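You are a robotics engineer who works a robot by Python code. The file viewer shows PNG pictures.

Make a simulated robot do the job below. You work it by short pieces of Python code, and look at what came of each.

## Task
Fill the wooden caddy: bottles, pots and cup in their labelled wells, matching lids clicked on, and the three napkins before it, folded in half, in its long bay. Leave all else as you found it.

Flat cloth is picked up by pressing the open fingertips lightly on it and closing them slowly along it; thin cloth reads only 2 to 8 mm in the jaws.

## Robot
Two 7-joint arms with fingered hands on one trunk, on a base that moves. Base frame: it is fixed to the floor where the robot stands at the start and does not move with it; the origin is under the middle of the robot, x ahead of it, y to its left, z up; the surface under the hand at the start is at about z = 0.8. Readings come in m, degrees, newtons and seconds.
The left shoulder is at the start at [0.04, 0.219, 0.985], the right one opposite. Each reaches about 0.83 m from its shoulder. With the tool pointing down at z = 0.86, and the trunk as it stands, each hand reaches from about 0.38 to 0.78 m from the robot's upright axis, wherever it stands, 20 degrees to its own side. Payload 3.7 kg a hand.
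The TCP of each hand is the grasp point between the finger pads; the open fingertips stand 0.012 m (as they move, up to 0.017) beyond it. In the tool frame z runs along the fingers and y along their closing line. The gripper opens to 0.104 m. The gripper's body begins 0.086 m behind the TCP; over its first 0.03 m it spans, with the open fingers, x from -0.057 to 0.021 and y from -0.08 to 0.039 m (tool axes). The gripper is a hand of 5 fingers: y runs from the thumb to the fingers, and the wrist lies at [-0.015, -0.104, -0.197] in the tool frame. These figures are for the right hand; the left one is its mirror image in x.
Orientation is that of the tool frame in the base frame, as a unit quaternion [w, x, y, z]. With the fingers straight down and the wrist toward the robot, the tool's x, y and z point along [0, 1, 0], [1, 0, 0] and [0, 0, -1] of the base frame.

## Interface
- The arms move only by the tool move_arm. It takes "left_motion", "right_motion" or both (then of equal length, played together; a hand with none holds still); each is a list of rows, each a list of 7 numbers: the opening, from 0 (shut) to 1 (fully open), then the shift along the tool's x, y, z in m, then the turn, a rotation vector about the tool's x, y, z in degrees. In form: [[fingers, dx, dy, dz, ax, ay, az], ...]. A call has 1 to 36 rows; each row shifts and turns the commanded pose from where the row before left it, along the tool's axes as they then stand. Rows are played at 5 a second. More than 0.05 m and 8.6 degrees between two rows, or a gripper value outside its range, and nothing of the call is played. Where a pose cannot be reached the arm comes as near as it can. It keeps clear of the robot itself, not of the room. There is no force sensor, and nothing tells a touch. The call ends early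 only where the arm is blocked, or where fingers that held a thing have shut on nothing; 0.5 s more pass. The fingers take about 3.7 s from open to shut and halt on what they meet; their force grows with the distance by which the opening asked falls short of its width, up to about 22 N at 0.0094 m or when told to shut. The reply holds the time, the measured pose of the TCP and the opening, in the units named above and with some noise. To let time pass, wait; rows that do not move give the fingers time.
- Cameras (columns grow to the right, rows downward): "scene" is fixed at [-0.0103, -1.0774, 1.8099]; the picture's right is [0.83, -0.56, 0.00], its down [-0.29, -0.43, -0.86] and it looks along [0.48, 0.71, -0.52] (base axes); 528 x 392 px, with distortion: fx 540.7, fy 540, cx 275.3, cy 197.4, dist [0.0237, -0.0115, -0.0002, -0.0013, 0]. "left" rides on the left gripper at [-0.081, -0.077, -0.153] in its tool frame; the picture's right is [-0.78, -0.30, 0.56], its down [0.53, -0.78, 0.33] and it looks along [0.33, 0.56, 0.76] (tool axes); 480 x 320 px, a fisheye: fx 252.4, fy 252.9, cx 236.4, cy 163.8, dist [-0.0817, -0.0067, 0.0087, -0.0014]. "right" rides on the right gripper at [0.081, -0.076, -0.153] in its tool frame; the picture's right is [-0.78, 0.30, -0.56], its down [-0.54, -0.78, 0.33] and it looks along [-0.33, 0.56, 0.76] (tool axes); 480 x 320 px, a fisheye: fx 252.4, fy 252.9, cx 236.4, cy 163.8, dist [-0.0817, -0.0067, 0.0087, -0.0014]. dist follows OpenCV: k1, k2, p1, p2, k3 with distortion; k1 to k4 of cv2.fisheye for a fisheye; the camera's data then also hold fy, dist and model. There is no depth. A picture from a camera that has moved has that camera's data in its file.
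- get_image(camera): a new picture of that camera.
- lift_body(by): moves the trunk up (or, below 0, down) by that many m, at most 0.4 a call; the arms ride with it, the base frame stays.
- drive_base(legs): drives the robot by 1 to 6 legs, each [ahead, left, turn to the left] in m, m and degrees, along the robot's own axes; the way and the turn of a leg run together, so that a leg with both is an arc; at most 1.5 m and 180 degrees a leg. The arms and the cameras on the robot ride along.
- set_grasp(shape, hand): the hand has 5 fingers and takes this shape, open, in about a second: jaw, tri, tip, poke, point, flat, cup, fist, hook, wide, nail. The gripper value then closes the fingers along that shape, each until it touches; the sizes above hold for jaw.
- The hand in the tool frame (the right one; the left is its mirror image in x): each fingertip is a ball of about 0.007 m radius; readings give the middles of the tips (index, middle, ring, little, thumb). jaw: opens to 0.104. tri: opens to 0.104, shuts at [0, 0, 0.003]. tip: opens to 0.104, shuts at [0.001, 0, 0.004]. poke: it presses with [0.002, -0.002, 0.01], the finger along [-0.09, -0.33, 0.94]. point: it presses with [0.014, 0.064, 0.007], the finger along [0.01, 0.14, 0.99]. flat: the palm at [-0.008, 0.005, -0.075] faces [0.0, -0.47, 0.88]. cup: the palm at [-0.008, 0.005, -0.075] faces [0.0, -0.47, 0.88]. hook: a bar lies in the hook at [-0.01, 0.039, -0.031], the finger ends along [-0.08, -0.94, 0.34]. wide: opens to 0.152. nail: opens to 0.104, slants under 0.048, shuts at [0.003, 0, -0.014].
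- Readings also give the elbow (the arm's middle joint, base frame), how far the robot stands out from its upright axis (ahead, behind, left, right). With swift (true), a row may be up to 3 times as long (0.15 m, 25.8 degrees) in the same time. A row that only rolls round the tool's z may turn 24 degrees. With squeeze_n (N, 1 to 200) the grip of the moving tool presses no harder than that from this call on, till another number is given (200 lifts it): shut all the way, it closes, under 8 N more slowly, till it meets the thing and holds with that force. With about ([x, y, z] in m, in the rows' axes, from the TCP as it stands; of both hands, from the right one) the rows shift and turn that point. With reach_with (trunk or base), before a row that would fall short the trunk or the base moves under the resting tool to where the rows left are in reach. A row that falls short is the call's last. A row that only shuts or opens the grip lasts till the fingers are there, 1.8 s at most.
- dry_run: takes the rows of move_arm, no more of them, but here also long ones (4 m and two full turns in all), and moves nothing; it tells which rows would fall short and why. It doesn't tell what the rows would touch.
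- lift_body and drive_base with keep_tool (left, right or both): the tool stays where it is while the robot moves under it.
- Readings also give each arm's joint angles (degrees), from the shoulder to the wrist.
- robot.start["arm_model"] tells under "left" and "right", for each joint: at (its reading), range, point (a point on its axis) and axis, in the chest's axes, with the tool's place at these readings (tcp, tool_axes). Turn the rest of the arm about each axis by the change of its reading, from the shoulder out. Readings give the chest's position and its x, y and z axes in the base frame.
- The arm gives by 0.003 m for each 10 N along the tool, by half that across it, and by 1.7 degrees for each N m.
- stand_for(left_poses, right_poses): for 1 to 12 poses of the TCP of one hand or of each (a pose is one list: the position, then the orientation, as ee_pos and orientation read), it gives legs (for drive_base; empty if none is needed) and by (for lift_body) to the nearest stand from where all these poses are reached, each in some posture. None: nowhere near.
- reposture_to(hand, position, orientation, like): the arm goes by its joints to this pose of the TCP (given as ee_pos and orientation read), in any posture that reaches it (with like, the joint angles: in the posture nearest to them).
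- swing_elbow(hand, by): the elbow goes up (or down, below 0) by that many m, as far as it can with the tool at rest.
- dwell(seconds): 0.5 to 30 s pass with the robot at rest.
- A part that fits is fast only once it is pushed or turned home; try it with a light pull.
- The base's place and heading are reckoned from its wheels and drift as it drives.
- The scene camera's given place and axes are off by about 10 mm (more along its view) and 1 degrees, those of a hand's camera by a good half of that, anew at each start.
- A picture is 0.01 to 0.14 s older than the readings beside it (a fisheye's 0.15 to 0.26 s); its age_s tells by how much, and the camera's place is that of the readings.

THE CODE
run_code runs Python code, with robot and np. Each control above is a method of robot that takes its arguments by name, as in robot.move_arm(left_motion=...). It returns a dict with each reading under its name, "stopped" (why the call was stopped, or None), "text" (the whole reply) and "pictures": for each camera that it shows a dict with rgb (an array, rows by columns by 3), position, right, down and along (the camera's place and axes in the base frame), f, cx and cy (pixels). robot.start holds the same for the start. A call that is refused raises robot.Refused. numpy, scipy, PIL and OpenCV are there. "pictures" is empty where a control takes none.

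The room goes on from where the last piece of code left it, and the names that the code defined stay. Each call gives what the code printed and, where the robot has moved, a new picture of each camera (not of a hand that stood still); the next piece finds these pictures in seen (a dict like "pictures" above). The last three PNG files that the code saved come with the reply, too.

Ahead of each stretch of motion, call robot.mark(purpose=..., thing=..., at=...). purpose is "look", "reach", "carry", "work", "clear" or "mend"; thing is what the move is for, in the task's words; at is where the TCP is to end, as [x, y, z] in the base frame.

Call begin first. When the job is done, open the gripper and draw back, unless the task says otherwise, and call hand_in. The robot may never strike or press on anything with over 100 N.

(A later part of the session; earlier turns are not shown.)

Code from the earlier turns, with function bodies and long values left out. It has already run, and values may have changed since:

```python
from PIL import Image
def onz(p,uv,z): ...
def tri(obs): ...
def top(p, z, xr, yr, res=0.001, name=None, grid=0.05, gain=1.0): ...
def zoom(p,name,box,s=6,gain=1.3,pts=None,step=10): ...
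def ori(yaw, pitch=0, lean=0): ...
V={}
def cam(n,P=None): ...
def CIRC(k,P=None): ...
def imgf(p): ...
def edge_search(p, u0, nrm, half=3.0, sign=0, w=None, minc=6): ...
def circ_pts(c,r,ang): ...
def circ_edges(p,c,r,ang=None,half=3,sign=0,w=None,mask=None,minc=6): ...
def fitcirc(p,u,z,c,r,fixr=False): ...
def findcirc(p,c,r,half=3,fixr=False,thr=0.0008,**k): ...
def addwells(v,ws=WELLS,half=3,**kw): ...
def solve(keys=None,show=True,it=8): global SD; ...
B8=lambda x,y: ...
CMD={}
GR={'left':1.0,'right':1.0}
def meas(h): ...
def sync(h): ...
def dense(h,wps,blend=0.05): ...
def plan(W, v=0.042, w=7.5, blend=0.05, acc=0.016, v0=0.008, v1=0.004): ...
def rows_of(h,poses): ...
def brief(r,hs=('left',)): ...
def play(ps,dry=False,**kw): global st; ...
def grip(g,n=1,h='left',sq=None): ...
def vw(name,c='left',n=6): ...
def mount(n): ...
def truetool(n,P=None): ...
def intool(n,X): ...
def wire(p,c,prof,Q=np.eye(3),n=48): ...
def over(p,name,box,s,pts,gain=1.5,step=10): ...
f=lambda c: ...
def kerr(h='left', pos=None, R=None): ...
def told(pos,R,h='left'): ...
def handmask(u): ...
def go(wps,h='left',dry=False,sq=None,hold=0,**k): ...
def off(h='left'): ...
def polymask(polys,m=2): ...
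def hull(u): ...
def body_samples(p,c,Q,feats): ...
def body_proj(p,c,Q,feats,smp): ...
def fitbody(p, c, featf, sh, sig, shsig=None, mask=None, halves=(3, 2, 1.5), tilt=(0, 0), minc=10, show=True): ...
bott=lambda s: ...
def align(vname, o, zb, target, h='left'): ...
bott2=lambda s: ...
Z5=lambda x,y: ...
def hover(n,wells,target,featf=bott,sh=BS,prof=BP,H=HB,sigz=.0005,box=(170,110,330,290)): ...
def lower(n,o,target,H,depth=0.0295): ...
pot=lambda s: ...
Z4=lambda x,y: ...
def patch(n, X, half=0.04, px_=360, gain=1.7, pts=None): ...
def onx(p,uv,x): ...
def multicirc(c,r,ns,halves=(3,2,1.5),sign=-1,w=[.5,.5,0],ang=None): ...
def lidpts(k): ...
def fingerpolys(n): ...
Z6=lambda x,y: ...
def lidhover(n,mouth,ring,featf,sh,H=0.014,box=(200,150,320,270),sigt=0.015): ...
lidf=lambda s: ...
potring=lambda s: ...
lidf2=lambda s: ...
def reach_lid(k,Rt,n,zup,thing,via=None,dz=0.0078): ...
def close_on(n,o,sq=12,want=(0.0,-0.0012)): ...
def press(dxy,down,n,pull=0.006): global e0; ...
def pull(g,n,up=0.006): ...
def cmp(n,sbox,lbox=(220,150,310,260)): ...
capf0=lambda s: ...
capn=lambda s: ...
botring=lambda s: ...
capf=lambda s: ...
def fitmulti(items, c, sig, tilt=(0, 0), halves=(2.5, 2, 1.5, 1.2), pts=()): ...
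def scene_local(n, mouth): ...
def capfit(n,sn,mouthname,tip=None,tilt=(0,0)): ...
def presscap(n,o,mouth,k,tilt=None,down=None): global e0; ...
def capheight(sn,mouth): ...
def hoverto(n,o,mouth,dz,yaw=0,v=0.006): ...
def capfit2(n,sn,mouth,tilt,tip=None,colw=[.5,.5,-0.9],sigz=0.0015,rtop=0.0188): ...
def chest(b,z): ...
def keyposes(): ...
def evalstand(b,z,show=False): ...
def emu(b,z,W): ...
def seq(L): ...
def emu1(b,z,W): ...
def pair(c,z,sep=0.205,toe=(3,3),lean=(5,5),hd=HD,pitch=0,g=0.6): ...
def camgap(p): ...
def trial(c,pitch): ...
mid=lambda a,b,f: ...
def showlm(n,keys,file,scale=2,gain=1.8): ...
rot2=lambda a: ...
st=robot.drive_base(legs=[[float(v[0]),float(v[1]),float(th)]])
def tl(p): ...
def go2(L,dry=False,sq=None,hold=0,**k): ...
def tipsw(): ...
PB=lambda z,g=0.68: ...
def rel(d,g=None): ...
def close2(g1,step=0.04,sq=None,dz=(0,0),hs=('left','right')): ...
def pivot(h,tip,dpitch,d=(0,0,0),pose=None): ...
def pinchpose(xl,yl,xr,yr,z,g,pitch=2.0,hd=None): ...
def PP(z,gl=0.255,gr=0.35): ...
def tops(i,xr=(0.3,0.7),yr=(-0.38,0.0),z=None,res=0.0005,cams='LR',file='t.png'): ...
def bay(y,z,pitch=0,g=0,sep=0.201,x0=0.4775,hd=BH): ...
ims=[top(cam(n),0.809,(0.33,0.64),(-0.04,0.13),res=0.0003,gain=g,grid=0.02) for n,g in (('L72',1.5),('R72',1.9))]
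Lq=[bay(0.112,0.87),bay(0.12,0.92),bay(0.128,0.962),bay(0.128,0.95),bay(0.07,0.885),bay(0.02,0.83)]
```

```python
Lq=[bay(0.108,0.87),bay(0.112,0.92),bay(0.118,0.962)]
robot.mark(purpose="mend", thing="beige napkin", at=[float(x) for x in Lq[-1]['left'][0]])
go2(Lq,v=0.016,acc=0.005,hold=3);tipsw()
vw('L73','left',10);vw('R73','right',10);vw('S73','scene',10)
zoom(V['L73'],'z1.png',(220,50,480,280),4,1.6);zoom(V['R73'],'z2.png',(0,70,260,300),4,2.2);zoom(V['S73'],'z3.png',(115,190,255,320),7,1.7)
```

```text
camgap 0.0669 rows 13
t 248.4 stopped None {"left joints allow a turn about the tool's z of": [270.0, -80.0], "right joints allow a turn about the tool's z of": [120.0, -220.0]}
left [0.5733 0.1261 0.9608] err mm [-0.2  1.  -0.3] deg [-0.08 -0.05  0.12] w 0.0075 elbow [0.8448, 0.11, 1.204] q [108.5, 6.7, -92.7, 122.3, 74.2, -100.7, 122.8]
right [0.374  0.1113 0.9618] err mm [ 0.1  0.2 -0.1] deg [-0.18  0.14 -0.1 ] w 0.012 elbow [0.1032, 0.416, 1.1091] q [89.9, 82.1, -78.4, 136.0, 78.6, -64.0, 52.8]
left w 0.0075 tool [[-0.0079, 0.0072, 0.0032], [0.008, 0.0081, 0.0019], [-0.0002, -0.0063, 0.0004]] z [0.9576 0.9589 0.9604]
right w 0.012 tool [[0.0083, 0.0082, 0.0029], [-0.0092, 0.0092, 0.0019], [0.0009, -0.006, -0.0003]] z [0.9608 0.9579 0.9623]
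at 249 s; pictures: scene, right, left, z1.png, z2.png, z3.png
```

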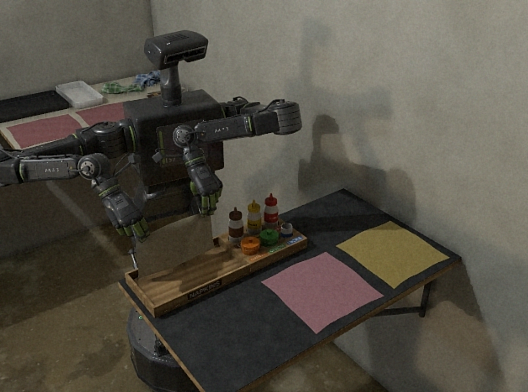

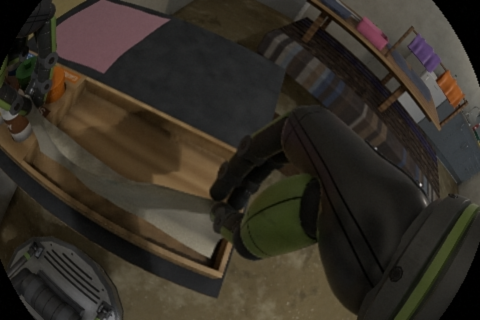

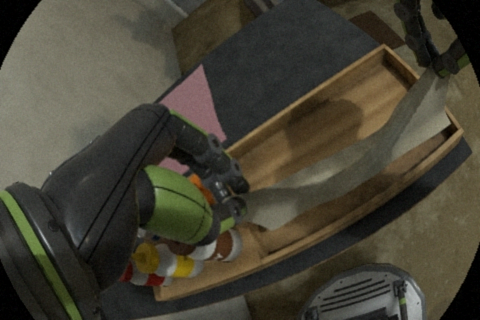

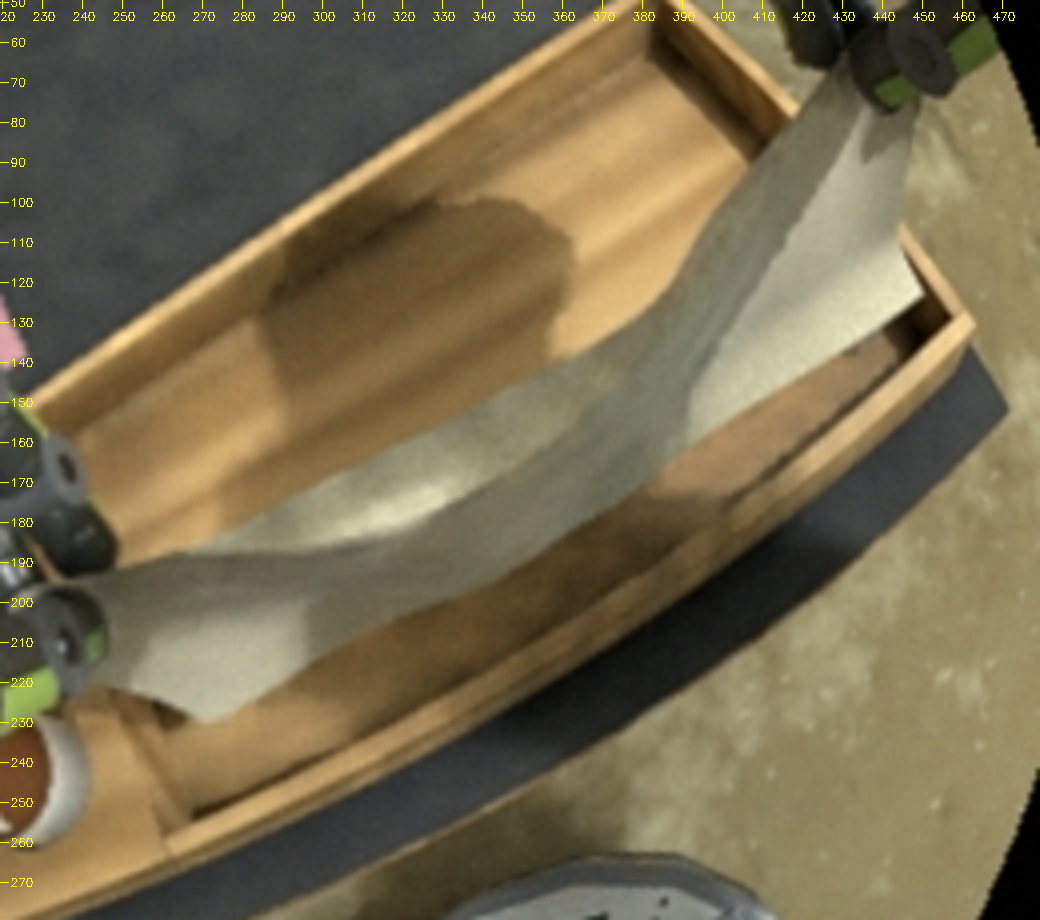

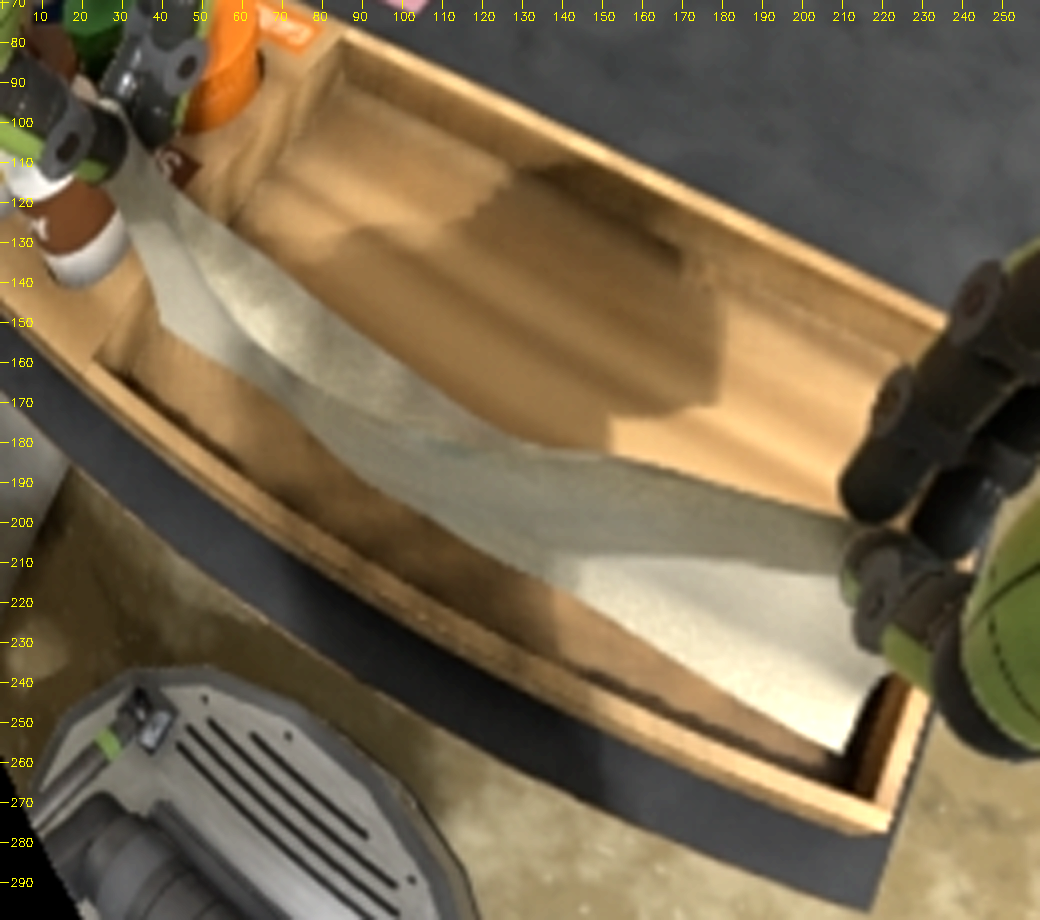

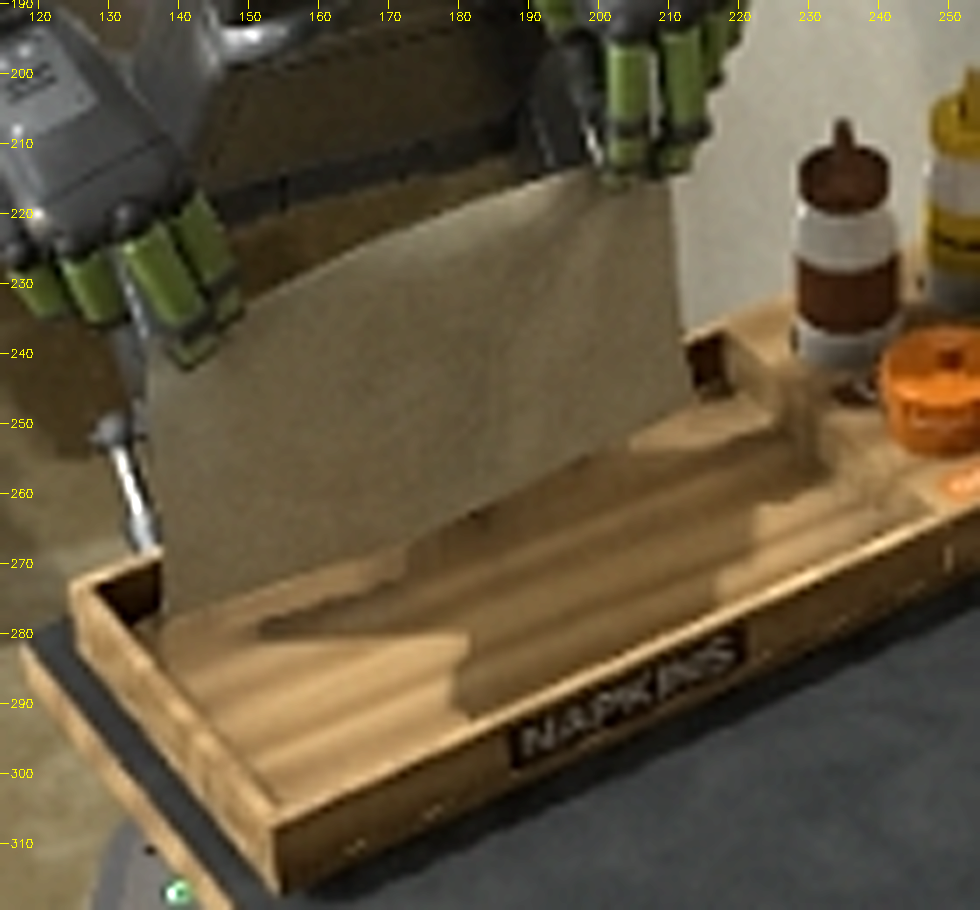

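```python
L=cam('L73');R_=cam('R73');S=cam('S73')
print('NW short',tri([(L,np.array([450.5,123.5])),(R_,np.array([210.3,257.8]))]))
print('NE short',tri([(L,np.array([272,230.3])),(R_,np.array([40,150.5]))]))
for uv,zs in (((137.3,279.8),(0.82,0.825,0.83)),((213.5,246.7),(0.828,0.833,0.84)),((175,266),(0.82,0.83))):
    for z in zs: print(uv,onz(S,np.array([uv]),z))
```

```text
NW short (array([0.3453, 0.1269, 0.8569]), [array([0.1, 0.1]), array([ 0. , -0.2])])
NE short (array([0.5909, 0.1338, 0.862 ]), [array([0.4, 0.5]), array([ 0.2, -0.6])])
(137.3, 279.8) [[0.3418 0.1107 0.82  ]]
(137.3, 279.8) [[0.3401 0.1047 0.825 ]]
(137.3, 279.8) [[0.3385 0.0986 0.83  ]]
(213.5, 246.7) [[0.5929 0.1245 0.828 ]]
(213.5, 246.7) [[0.5899 0.1183 0.833 ]]
(213.5, 246.7) [[0.5858 0.1097 0.84  ]]
(175, 266) [[0.4577 0.1106 0.82  ]]
(175, 266) [[0.4532 0.0985 0.83  ]]
at 249 s; pictures: none, as the robot has not moved
```

```python
Lq=[bay(0.131,0.958,hd=-85),bay(0.129,0.946,hd=-85),bay(0.103,0.922,hd=-85),bay(0.062,0.878,hd=-85),bay(0.016,0.83,hd=-85)]
robot.mark(purpose="carry", thing="beige napkin", at=[float(x) for x in Lq[-1]['left'][0]])
go2(Lq,dry=True,v=0.011,acc=0.005,blend=0.008)
go2(Lq,v=0.011,acc=0.005,blend=0.008,hold=2);tipsw()
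tops(74,(0.3,0.7),(-0.08,0.2),z=0.809)
zoom(vw('S74','scene',12),'z3.png',(115,220,255,325),7,1.5)
```

```text
camgap 0.067 rows 18
18 rows: every row is in reach
left fingertips at the last pose, as now bent (base frame): [[0.573, 0.018, 0.826], [0.59, 0.018, 0.827], [0.605, 0.032, 0.895], [0.617, 0.034, 0.9], [0.58, 0.031, 0.828]]
right fingertips at the last pose, as now bent (base frame): [[0.391, -0.001, 0.83], [0.374, -0.002, 0.826], [0.342, 0.009, 0.889], [0.33, 0.009, 0.89], [0.382, 0.014, 0.83]]
camgap 0.067 rows 20
t 252.9 stopped None {"left joints allow a turn about the tool's z of": [70.0, -90.0], "right joints allow a turn about the tool's z of": [140.0, -190.0]}
left [0.5807 0.0259 0.8291] err mm [-0.4  0.6  0.3] deg [-0.14  0.09 -0.27] w 0.0065 elbow [0.8589, 0.095, 1.1351] q [96.6, 9.2, -111.8, 107.7, 54.0, -82.5, 116.3]
right [0.382  0.0081 0.8304] err mm [0.2 0.4 0.4] deg [-0.03 -0.16 -0.05] w 0.012 elbow [0.1282, 0.329, 1.0697] q [76.1, 65.0, -89.8, 113.7, 60.0, -46.0, 52.9]
left w 0.0065 tool [[-0.0096, 0.007, 0.0031], [0.008, 0.0081, 0.0019], [-0.001, -0.0064, 0.0009]] z [0.826  0.8272 0.8282]
right w 0.012 tool [[0.0073, 0.0082, 0.0018], [-0.0092, 0.0092, 0.0019], [0.0009, -0.006, -0.0003]] z [0.8303 0.8264 0.8309]
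at 253 s; pictures: scene, right, left, t.png, z3.png
```

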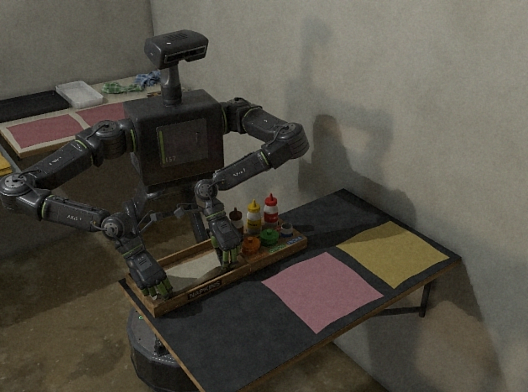

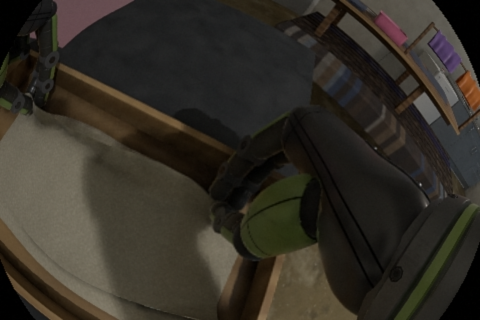

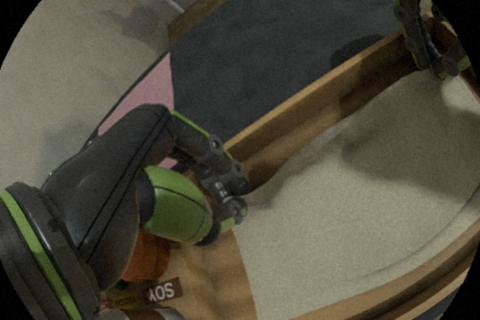

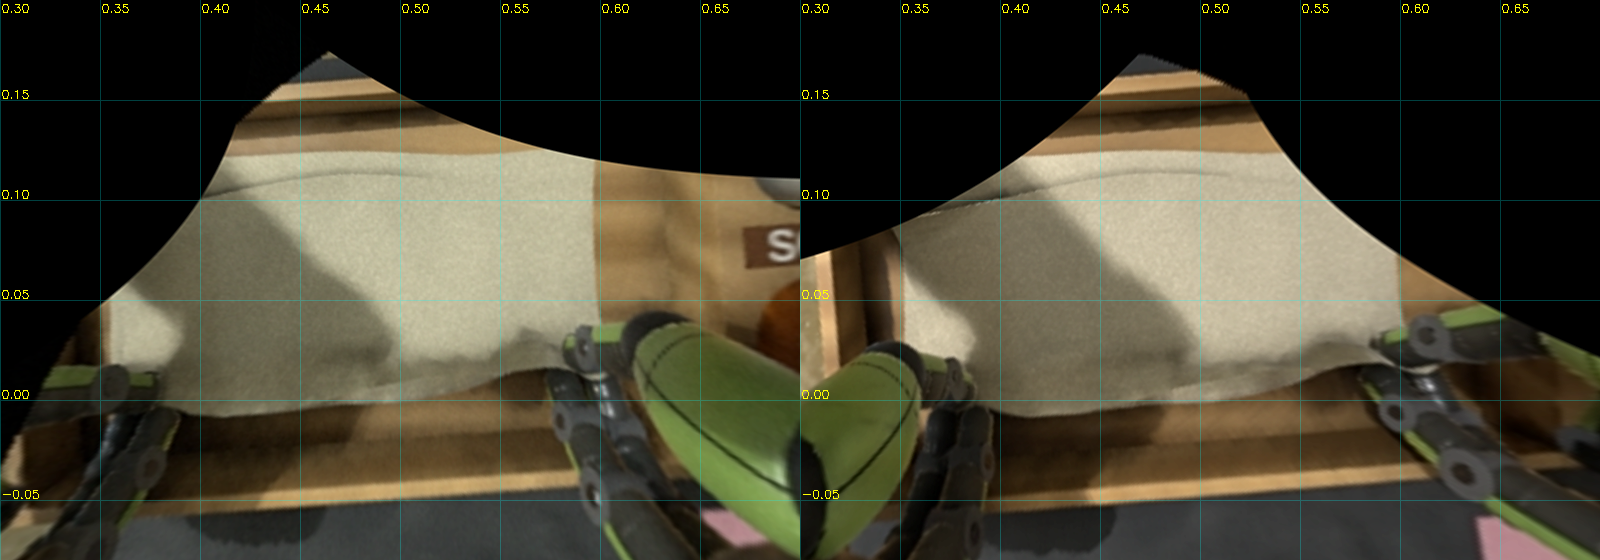

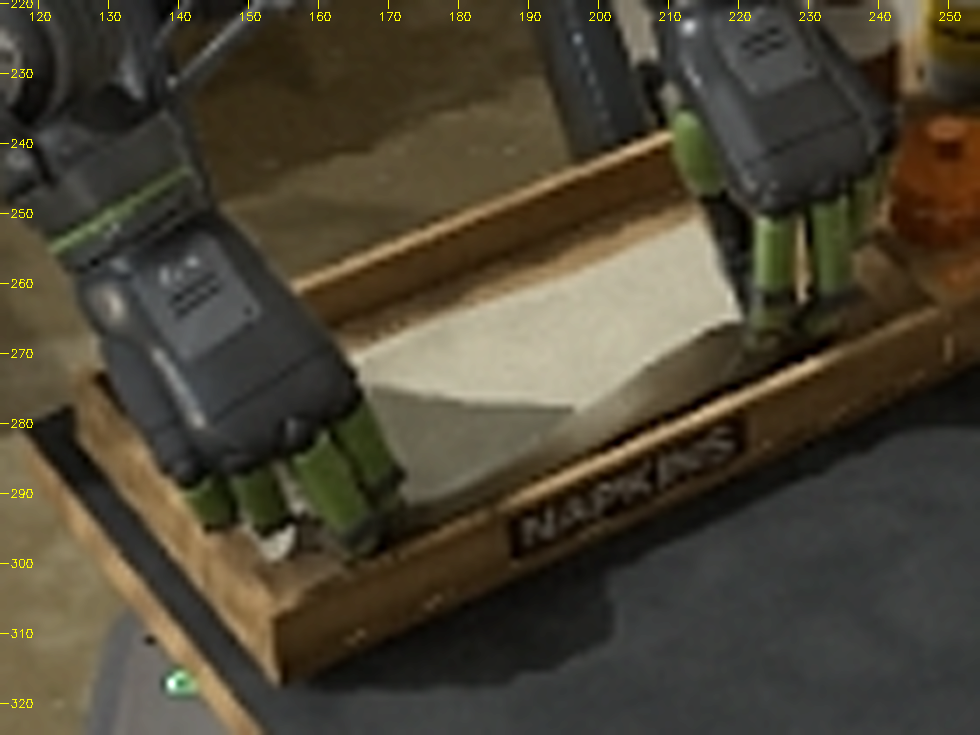

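```python
robot.mark(purpose="clear", thing="beige napkin", at=[float(x) for x in CMD['left'][0]+[0,0,0.06]])
ps={h:[(CMD[h][0],CMD[h][1],0.21)]*2 for h in ('left','right')}
play(ps);tipsw()
go2([rel((0,0.003,0.02),0.21),rel((0,0.006,0.06),0.3)],v=0.014,hold=1);tipsw()
tops(75,(0.3,0.7),(-0.08,0.2),z=0.809)
zoom(vw('S75','scene',12),'z3.png',(115,220,255,325),7,1.5)
```

```text
t 254.5 stopped None {"left joints allow a turn about the tool's z of": [70.0, -90.0], "right joints allow a turn about the tool's z of": [140.0, -190.0]}
left [0.5808 0.0262 0.8292] err mm [-0.3  0.9  0.4] deg [-0.14  0.09 -0.27] w 0.021 elbow [0.8589, 0.095, 1.1351] q [96.5, 9.2, -111.8, 107.6, 54.1, -82.4, 116.2]
right [0.3824 0.0096 0.8308] err mm [0.6 1.9 0.8] deg [-0.15 -0.04 -0.07] w 0.02 elbow [0.1269, 0.3291, 1.07] q [76.0, 65.1, -89.7, 113.9, 59.7, -46.0, 53.1]
left w 0.021 tool [[-0.0071, 0.0175, 0.0041], [0.0087, 0.0176, 0.004], [-0.0006, -0.0189, 0.0025]] z [0.8252 0.8253 0.8266]
right w 0.02 tool [[0.009, 0.0184, 0.0042], [-0.0093, 0.0174, 0.0038], [-0.0008, -0.0184, 0.0031]] z [0.8288 0.825  0.8276]
camgap 0.0671 rows 6
t 256.2 stopped None {"left joints allow a turn about the tool's z of": [240.0, -90.0], "right joints allow a turn about the tool's z of": [140.0, -190.0]}
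left [0.5807 0.0319 0.8888] err mm [-0.4  0.6  0. ] deg [-0.14 -0.02 -0.15] w 0.0295 elbow [0.8681, 0.101, 1.171] q [103.1, 10.7, -106.3, 110.6, 61.8, -86.0, 113.4]
right [0.3818 0.0138 0.89  ] err mm [ 0.   0.1 -0. ] deg [-0.03 -0.04 -0.06] w 0.0293 elbow [0.1229, 0.3361, 1.087] q [82.2, 67.0, -85.5, 117.1, 68.2, -53.7, 50.2]
left w 0.0295 tool [[-0.0084, 0.0212, 0.0036], [0.0087, 0.0226, 0.004], [0.0017, -0.0227, 0.0029]] z [0.8853 0.885  0.8858]
right w 0.0293 tool [[0.0092, 0.0225, 0.0034], [-0.0096, 0.0228, 0.0036], [0.0, -0.0229, 0.0026]] z [0.8888 0.8843 0.8875]
at 256 s; pictures: scene, right, left, t.png, z3.png
```

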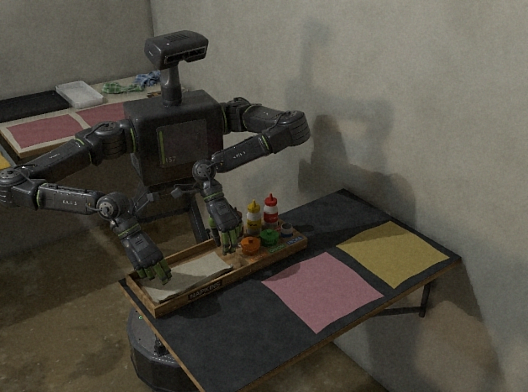

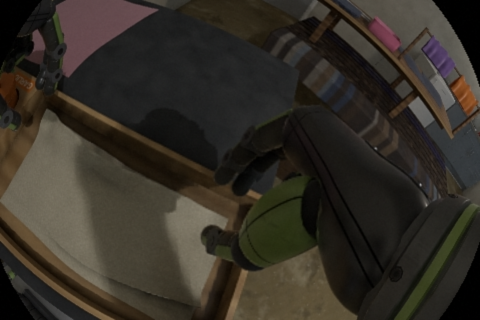

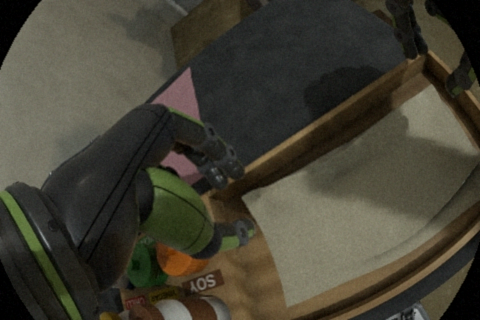

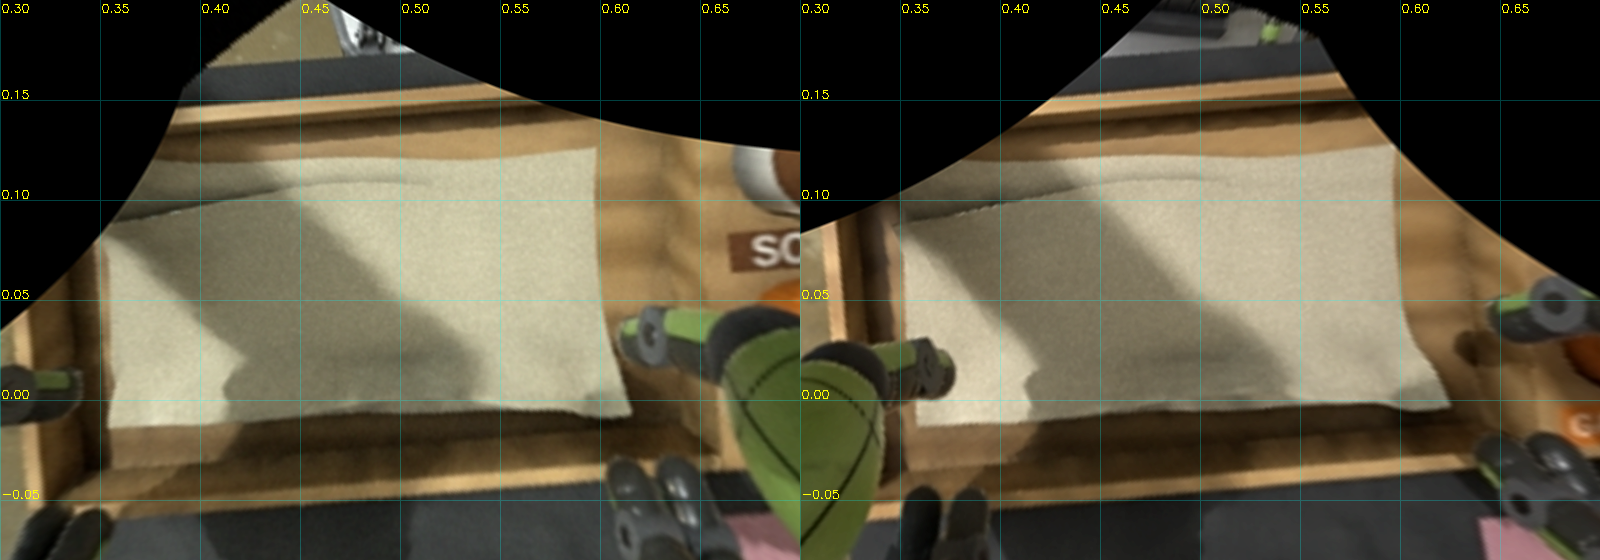

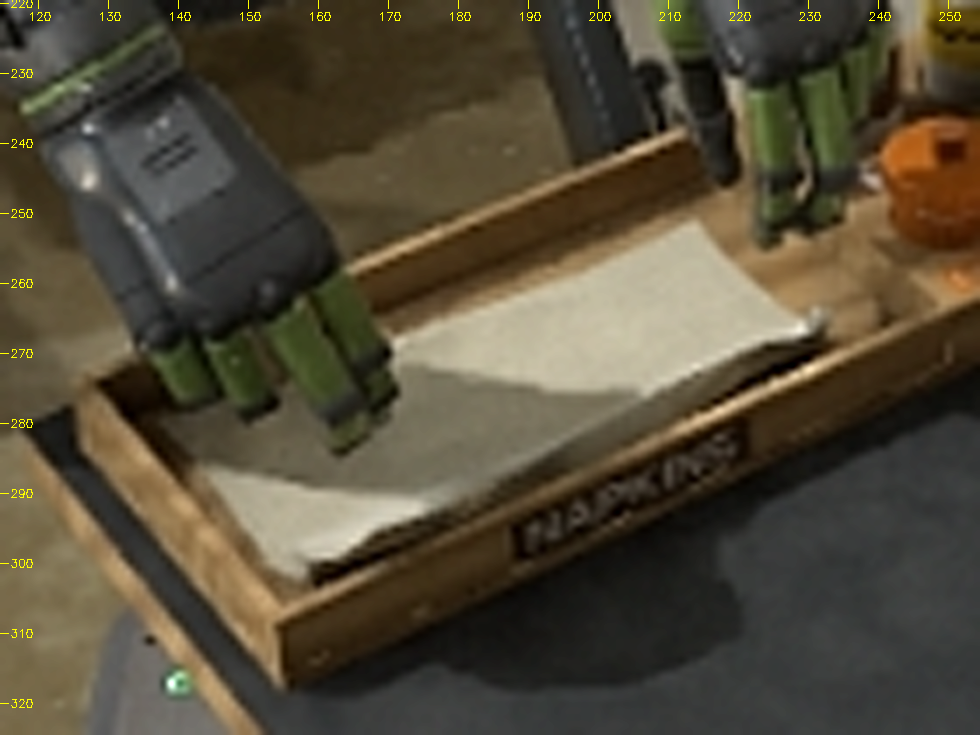

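```python
a=tl(pair((0.52,-0.12),0.905,sep=0.21,toe=(1,1),lean=(2,10),hd=-86,g=0.42))
b=tl(pair((0.777,-0.19),0.9,sep=0.205,hd=-86.7,pitch=0.7,g=0.42))
robot.mark(purpose="reach", thing="pink napkin", at=[float(x) for x in b['left'][0]])
go2([a,b],dry=True,blend=0.07)
go2([a,b],blend=0.07,hold=2)
print(st['stands out'])
tops(76,(0.6,1.0),(-0.36,0.0))
```

```text
camgap 0.0672 rows 12
12 rows: every row is in reach
left fingertips at the last pose, as now bent (base frame): [[0.871, -0.205, 0.895], [0.888, -0.206, 0.893], [0.909, -0.175, 0.95], [0.921, -0.174, 0.956], [0.88, -0.16, 0.894]]
right fingertips at the last pose, as now bent (base frame): [[0.688, -0.217, 0.896], [0.67, -0.219, 0.895], [0.646, -0.191, 0.953], [0.633, -0.191, 0.958], [0.674, -0.173, 0.896]]
camgap 0.0672 rows 14
t 260.0 stopped None {"left joints allow a turn about the tool's z of": [80.0, -100.0], "right joints allow a turn about the tool's z of": [30.0, -40.0]}
left [ 0.8794 -0.1828  0.8974] err mm [-0.5  0.5  0. ] deg [-0.12 -0.1   0.19] w 0.0425 elbow [1.0628, 0.1728, 1.1361] q [100.2, 49.3, -107.6, 82.0, 73.5, -49.9, 48.5]
right [ 0.6759 -0.1959  0.8992] err mm [ 0.1 -0.7 -0.7] deg [-0.2   0.14 -0.11] w 0.0405 elbow [0.4411, 0.134, 1.0969] q [88.8, -5.5, -89.0, 43.9, 65.8, -58.1, 46.1]
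[0.73, 0.38, 0.52, 0.28]
at 260 s; pictures: scene, right, left, t.png
```

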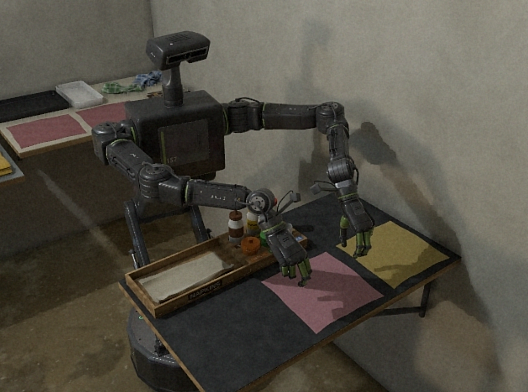

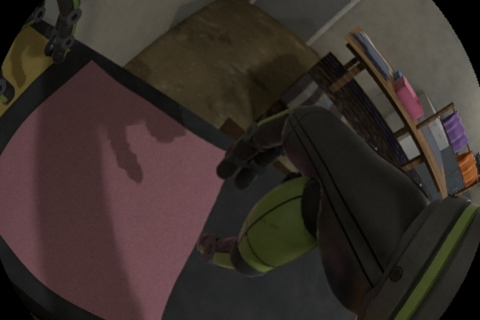

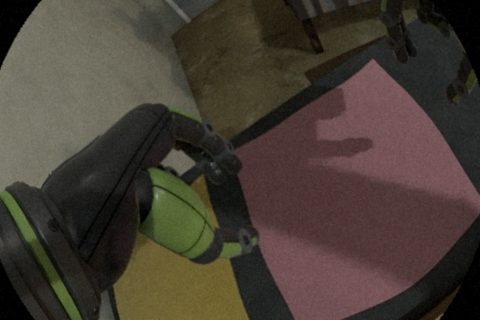

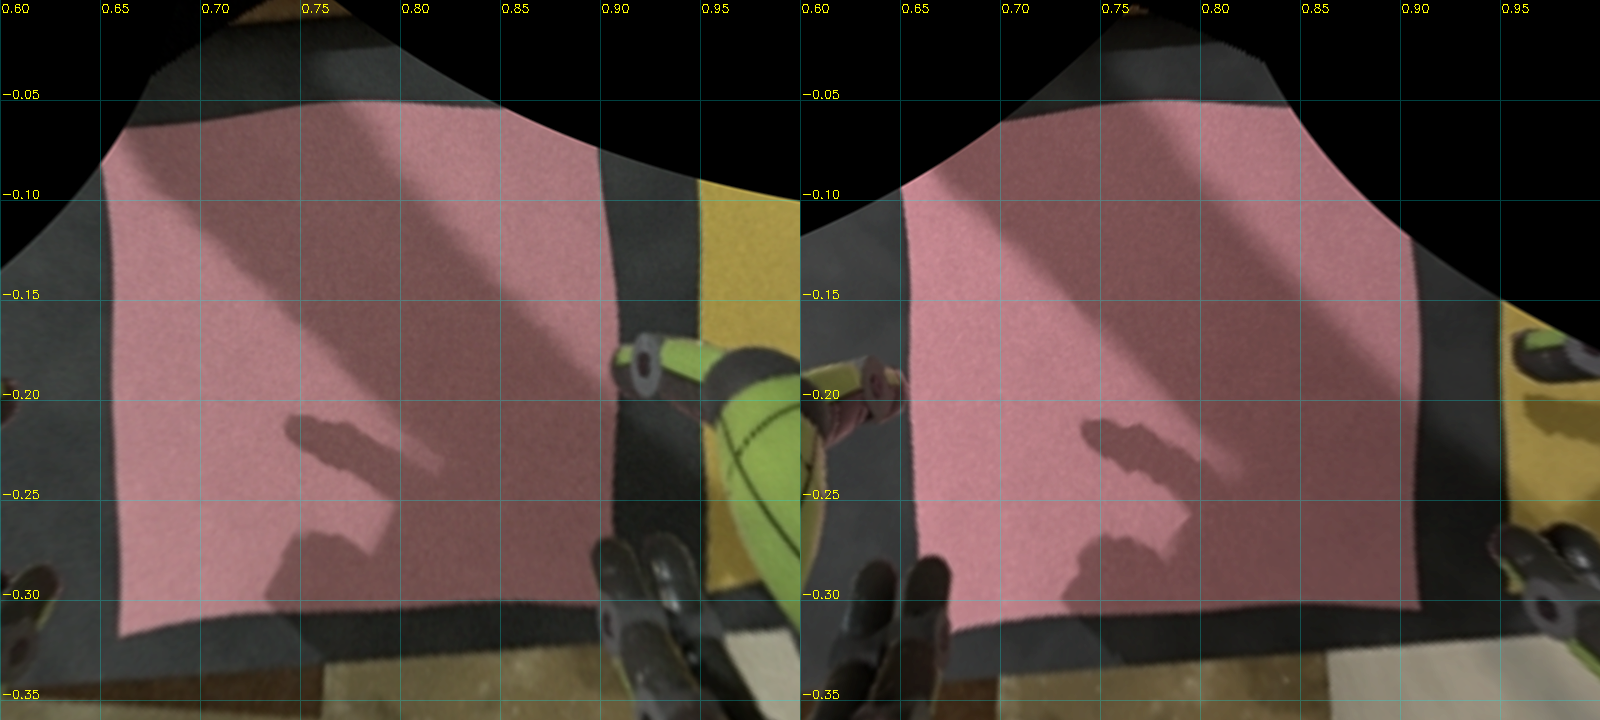

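```python
def pinchpose(xl,yl,xr,yr,z,g=0.43,pitch=0.7,zl=0.8108,zr=0.8128):
    hd=np.degrees(np.arctan2(yl-yr,xl-xr))-90
    return tl({'left':(np.array([xl,yl,zl+z]),ori(hd-3,pitch,-5),g),'right':(np.array([xr,yr,zr+z]),ori(hd+3,pitch,5),g)})
PP=lambda z:pinchpose(0.882,-0.188,0.678,-0.1985,z)
robot.mark(purpose="reach", thing="pink napkin", at=[float(x) for x in PP(0)['left'][0]])
go2([PP(0.04),PP(0.005),PP(-0.0008)],dry=True,v=[0.025,0.015,0.003])
go2([PP(0.04),PP(0.005),PP(-0.0008)],v=[0.025,0.015,0.003],blend=0.02,hold=1);tipsw()
```

```text
camgap 0.0666 rows 9
9 rows: every row is in reach
left fingertips at the last pose, as now bent (base frame): [[0.873, -0.216, 0.805], [0.89, -0.216, 0.803], [0.911, -0.179, 0.86], [0.924, -0.178, 0.866], [0.882, -0.157, 0.804]]
right fingertips at the last pose, as now bent (base frame): [[0.691, -0.225, 0.808], [0.674, -0.228, 0.807], [0.649, -0.194, 0.865], [0.636, -0.193, 0.87], [0.676, -0.169, 0.808]]
camgap 0.0666 rows 9
t 262.0 stopped None {"left joints allow a turn about the tool's z of": [10.0, -100.0], "right joints allow a turn about the tool's z of": [20.0, -30.0]}
left [ 0.8816 -0.1861  0.8083] err mm [-0.8  0.6  0.9] deg [-0.06  0.08 -0.05] w 0.0437 elbow [1.0531, 0.163, 1.099] q [90.6, 47.0, -110.1, 77.4, 67.4, -39.7, 52.2]
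right [ 0.6791 -0.1987  0.8124] err mm [-0.1 -0.9  0.5] deg [-0.2   0.16  0.25] w 0.0432 elbow [0.4619, 0.141, 1.0489] q [79.8, -9.2, -90.4, 35.7, 61.1, -49.8, 45.0]
left w 0.0437 tool [[-0.0076, 0.0292, 0.0036], [0.009, 0.0299, 0.0033], [0.0003, -0.0304, 0.0032]] z [0.8057 0.8047 0.8047]
right w 0.0432 tool [[0.0091, 0.0295, 0.0041], [-0.0093, 0.0297, 0.0038], [0.0002, -0.0298, 0.0029]] z [0.8095 0.8083 0.8091]
at 262 s; pictures: scene, right, left
```

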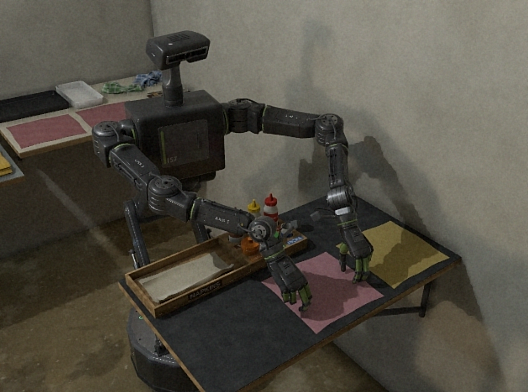

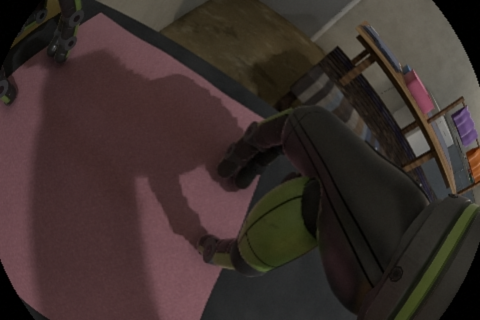

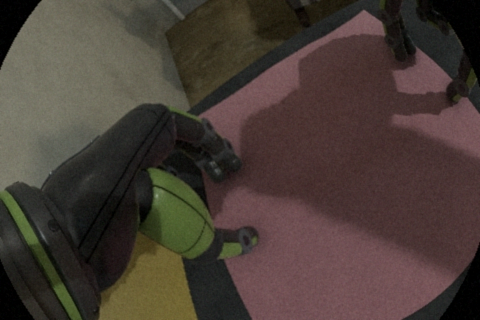

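```python
robot.mark(purpose="work", thing="pink napkin", at=[float(x) for x in CMD['left'][0]])
go2([rel({'left':(0,0,-0.0009),'right':(0,0,-0.0012)})],v=0.003,hold=1);tipsw()
```

```text
camgap 0.0665 rows 2
t 262.9 stopped None {"left joints allow a turn about the tool's z of": [10.0, -100.0], "right joints allow a turn about the tool's z of": [20.0, -30.0]}
left [ 0.8816 -0.1867  0.8081] err mm [-0.8 -0.   1.6] deg [0.06 0.08 0.06] w 0.0445 elbow [1.0521, 0.1619, 1.0989] q [90.4, 46.7, -110.0, 76.9, 67.7, -39.6, 51.8]
right [ 0.6791 -0.1988  0.8119] err mm [-0.1 -1.   1.2] deg [-0.32  0.15  0.25] w 0.045 elbow [0.4622, 0.1411, 1.048] q [79.7, -9.3, -90.4, 35.4, 61.0, -49.6, 44.9]
left w 0.0445 tool [[-0.0076, 0.0292, 0.0036], [0.009, 0.0299, 0.0033], [0.0003, -0.0304, 0.0032]] z [0.8054 0.8044 0.8046]
right w 0.045 tool [[0.0091, 0.0295, 0.0041], [-0.0093, 0.0297, 0.0038], [0.0002, -0.0296, 0.0025]] z [0.8091 0.8078 0.8089]
at 263 s; pictures: scene
```

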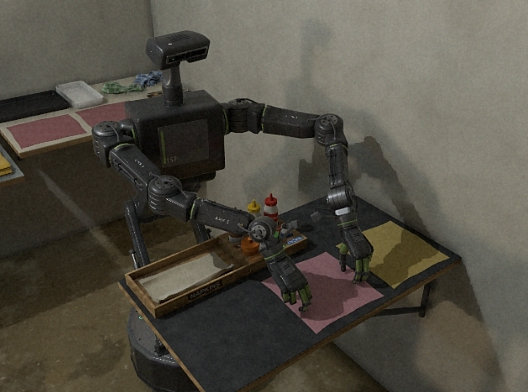

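```python
def shut2(n=11,extra=2):
    ps={h:[(CMD[h][0],CMD[h][1],max(0,GR[h]*(1-(i+1)/n))) for i in range(n+extra)] for h in ('left','right')}
    return play(ps,squeeze_n=8)
shut2();tipsw()
tops(77,(0.6,1.0),(-0.36,0.0))
zoom(V['L77'],'z1.png',(170,130,350,320),4,1.8);zoom(V['R77'],'z2.png',(130,130,310,320),4,2.4)
```

```text
t 267.4 stopped None {"left joints allow a turn about the tool's z of": [10.0, -100.0], "right joints allow a turn about the tool's z of": [20.0, -30.0]}
left [ 0.8816 -0.1864  0.8076] err mm [-0.8  0.3  1.1] deg [-0.18 -0.03 -0.05] w 0.005 elbow [1.0521, 0.1619, 1.0989] q [90.4, 46.8, -110.1, 77.2, 67.3, -39.6, 52.3]
right [ 0.6793 -0.1987  0.8119] err mm [ 0.1 -0.9  1.2] deg [-0.32  0.15  0.25] w 0.0103 elbow [0.4622, 0.1411, 1.048] q [79.7, -9.2, -90.4, 35.7, 61.0, -49.7, 45.0]
left w 0.005 tool [[-0.0094, 0.0101, 0.0041], [0.0094, 0.0091, 0.0031], [-0.0009, -0.0043, 0.0017]] z [0.8044 0.8039 0.8059]
right w 0.0103 tool [[0.0082, 0.0079, 0.0026], [-0.0084, 0.0119, 0.0031], [0.0005, -0.0059, 0.0015]] z [0.8101 0.8083 0.8103]
at 268 s; pictures: scene, right, left, t.png, z1.png, z2.png
```

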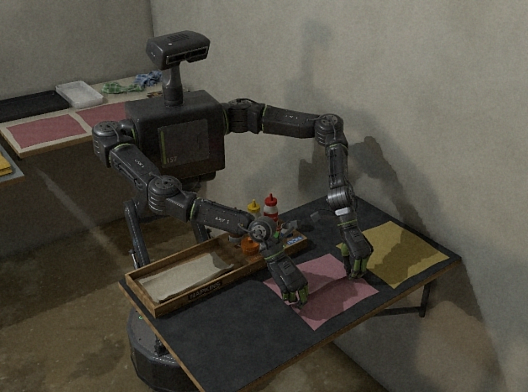

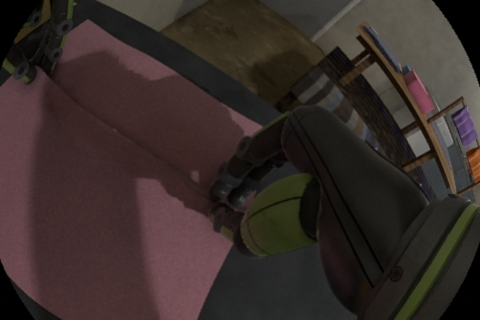

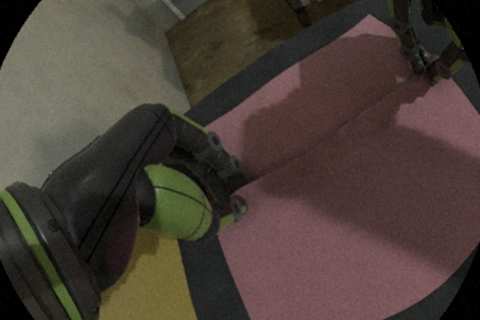

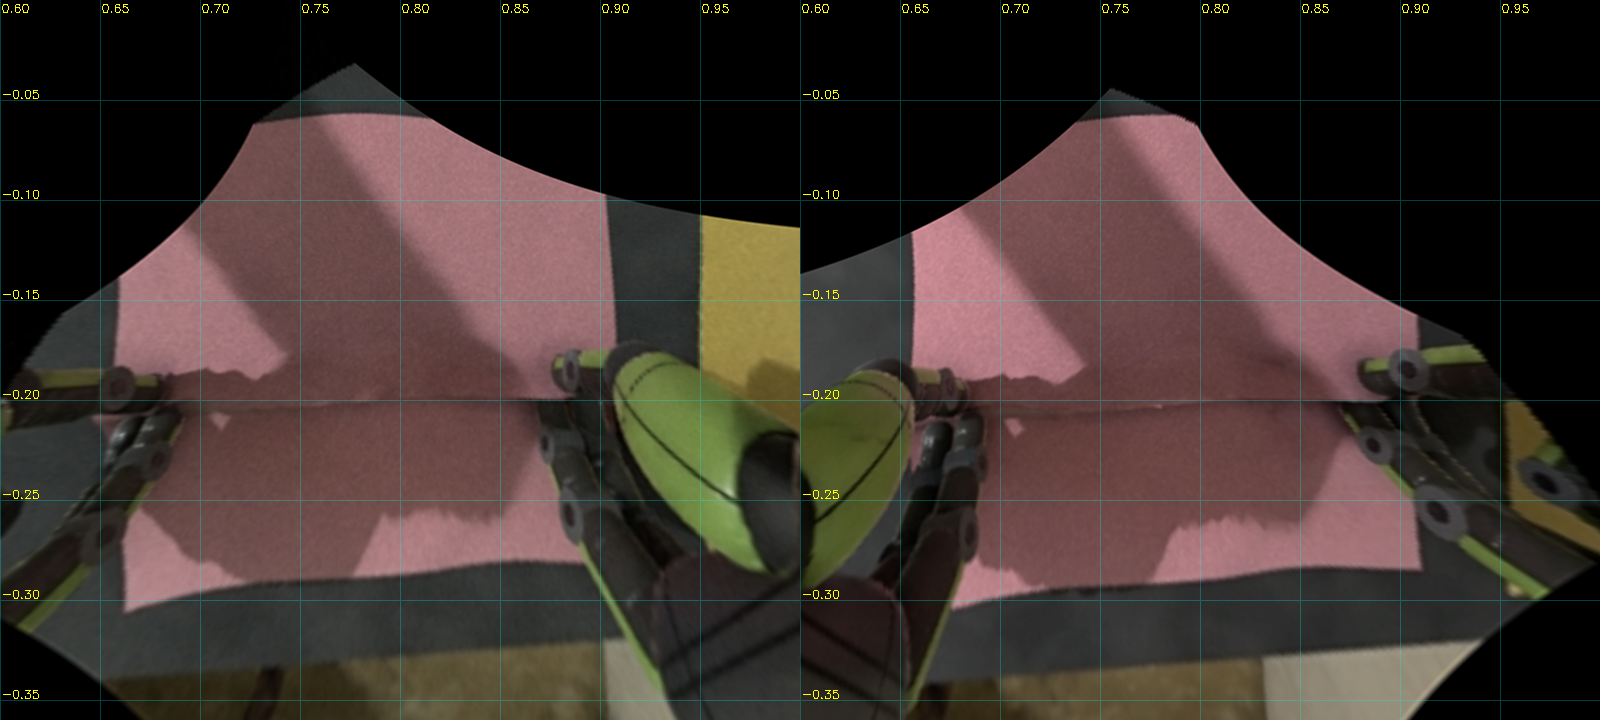

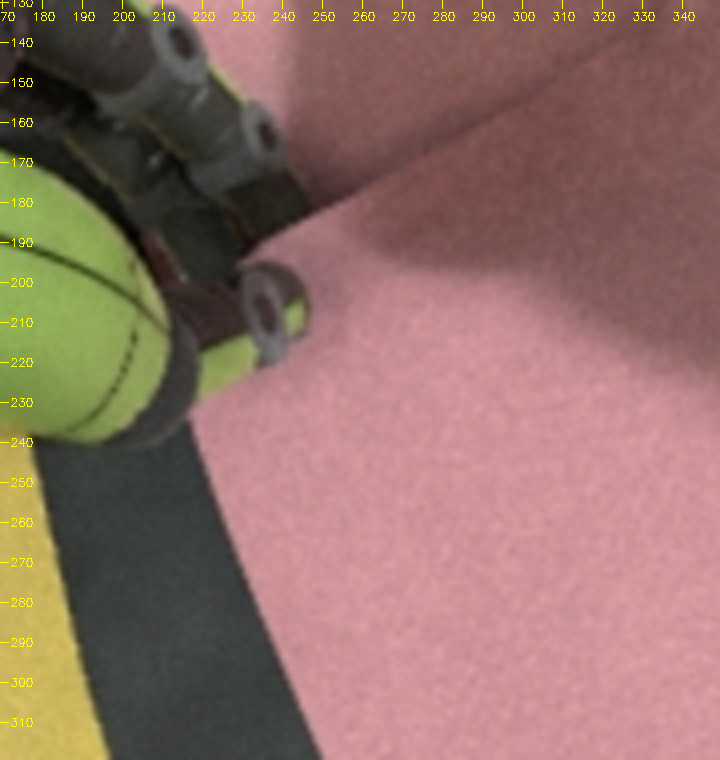

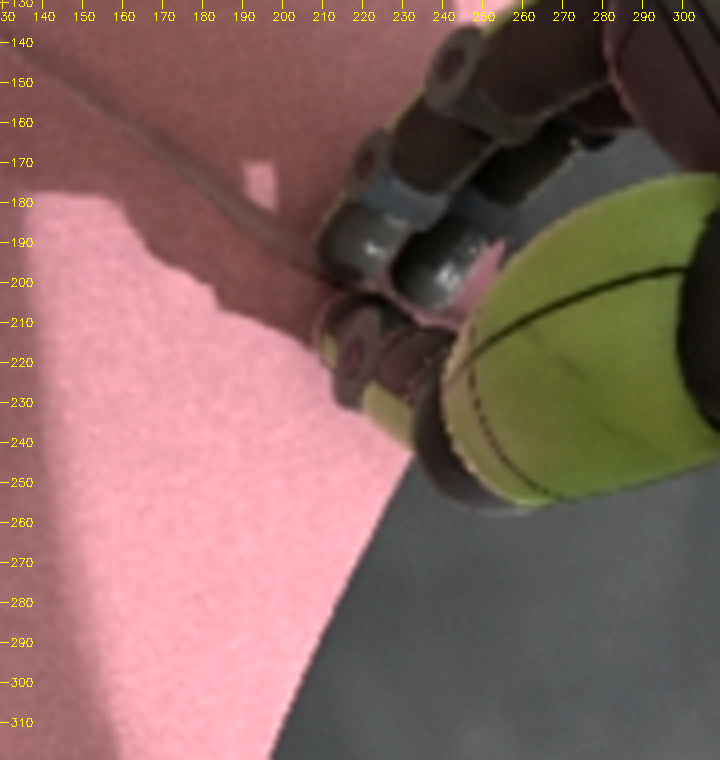

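```python
a=rel({'left':(0,0,0.03),'right':(0,0,0.028)},0);b=rel({'left':(-0.003,0.003,0.11),'right':(0,0.003,0.106)},0);c=rel({'left':(-0.018,0.012,0.16),'right':(-0.015,0.012,0.156)},0)
robot.mark(purpose="carry", thing="pink napkin", at=[float(x) for x in c['left'][0]])
go2([a,b,c],v=[0.009,0.018,0.02],blend=0.02,acc=0.006,hold=2);tipsw()
vw('L78','left',8);vw('R78','right',8);vw('S78','scene',8)
zoom(V['L78'],'z1.png',(220,50,480,280),4,1.8);zoom(V['R78'],'z2.png',(0,70,260,300),4,2.3);zoom(V['S78'],'z3.png',(250,190,390,320),7,1.7)
```

```text
camgap 0.0634 rows 14
t 270.4 stopped None {"left joints allow a turn about the tool's z of": [80.0, -100.0], "right joints allow a turn about the tool's z of": [40.0, -50.0]}
left [ 0.8639 -0.1735  0.967 ] err mm [-0.5  1.2  0.5] deg [-0.17 -0.14  0.18] w 0.0047 elbow [1.061, 0.178, 1.1689] q [107.9, 48.6, -106.7, 84.2, 78.4, -57.1, 47.4]
right [ 0.6646 -0.1862  0.9665] err mm [ 0.4 -0.4 -0.2] deg [-0.2   0.16  0.25] w 0.008 elbow [0.4211, 0.134, 1.1311] q [94.4, -2.0, -85.6, 49.7, 68.1, -64.7, 46.0]
left w 0.0047 tool [[-0.0081, 0.0088, 0.0028], [0.0094, 0.0091, 0.0031], [0.0, -0.004, 0.0019]] z [0.9649 0.9633 0.965 ]
right w 0.008 tool [[0.0096, 0.008, 0.003], [-0.0081, 0.0099, 0.0026], [0.0007, -0.0057, 0.0016]] z [0.9644 0.9634 0.9649]
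at 276 s; pictures: scene, right, left, z1.png, z2.png, z3.png
```

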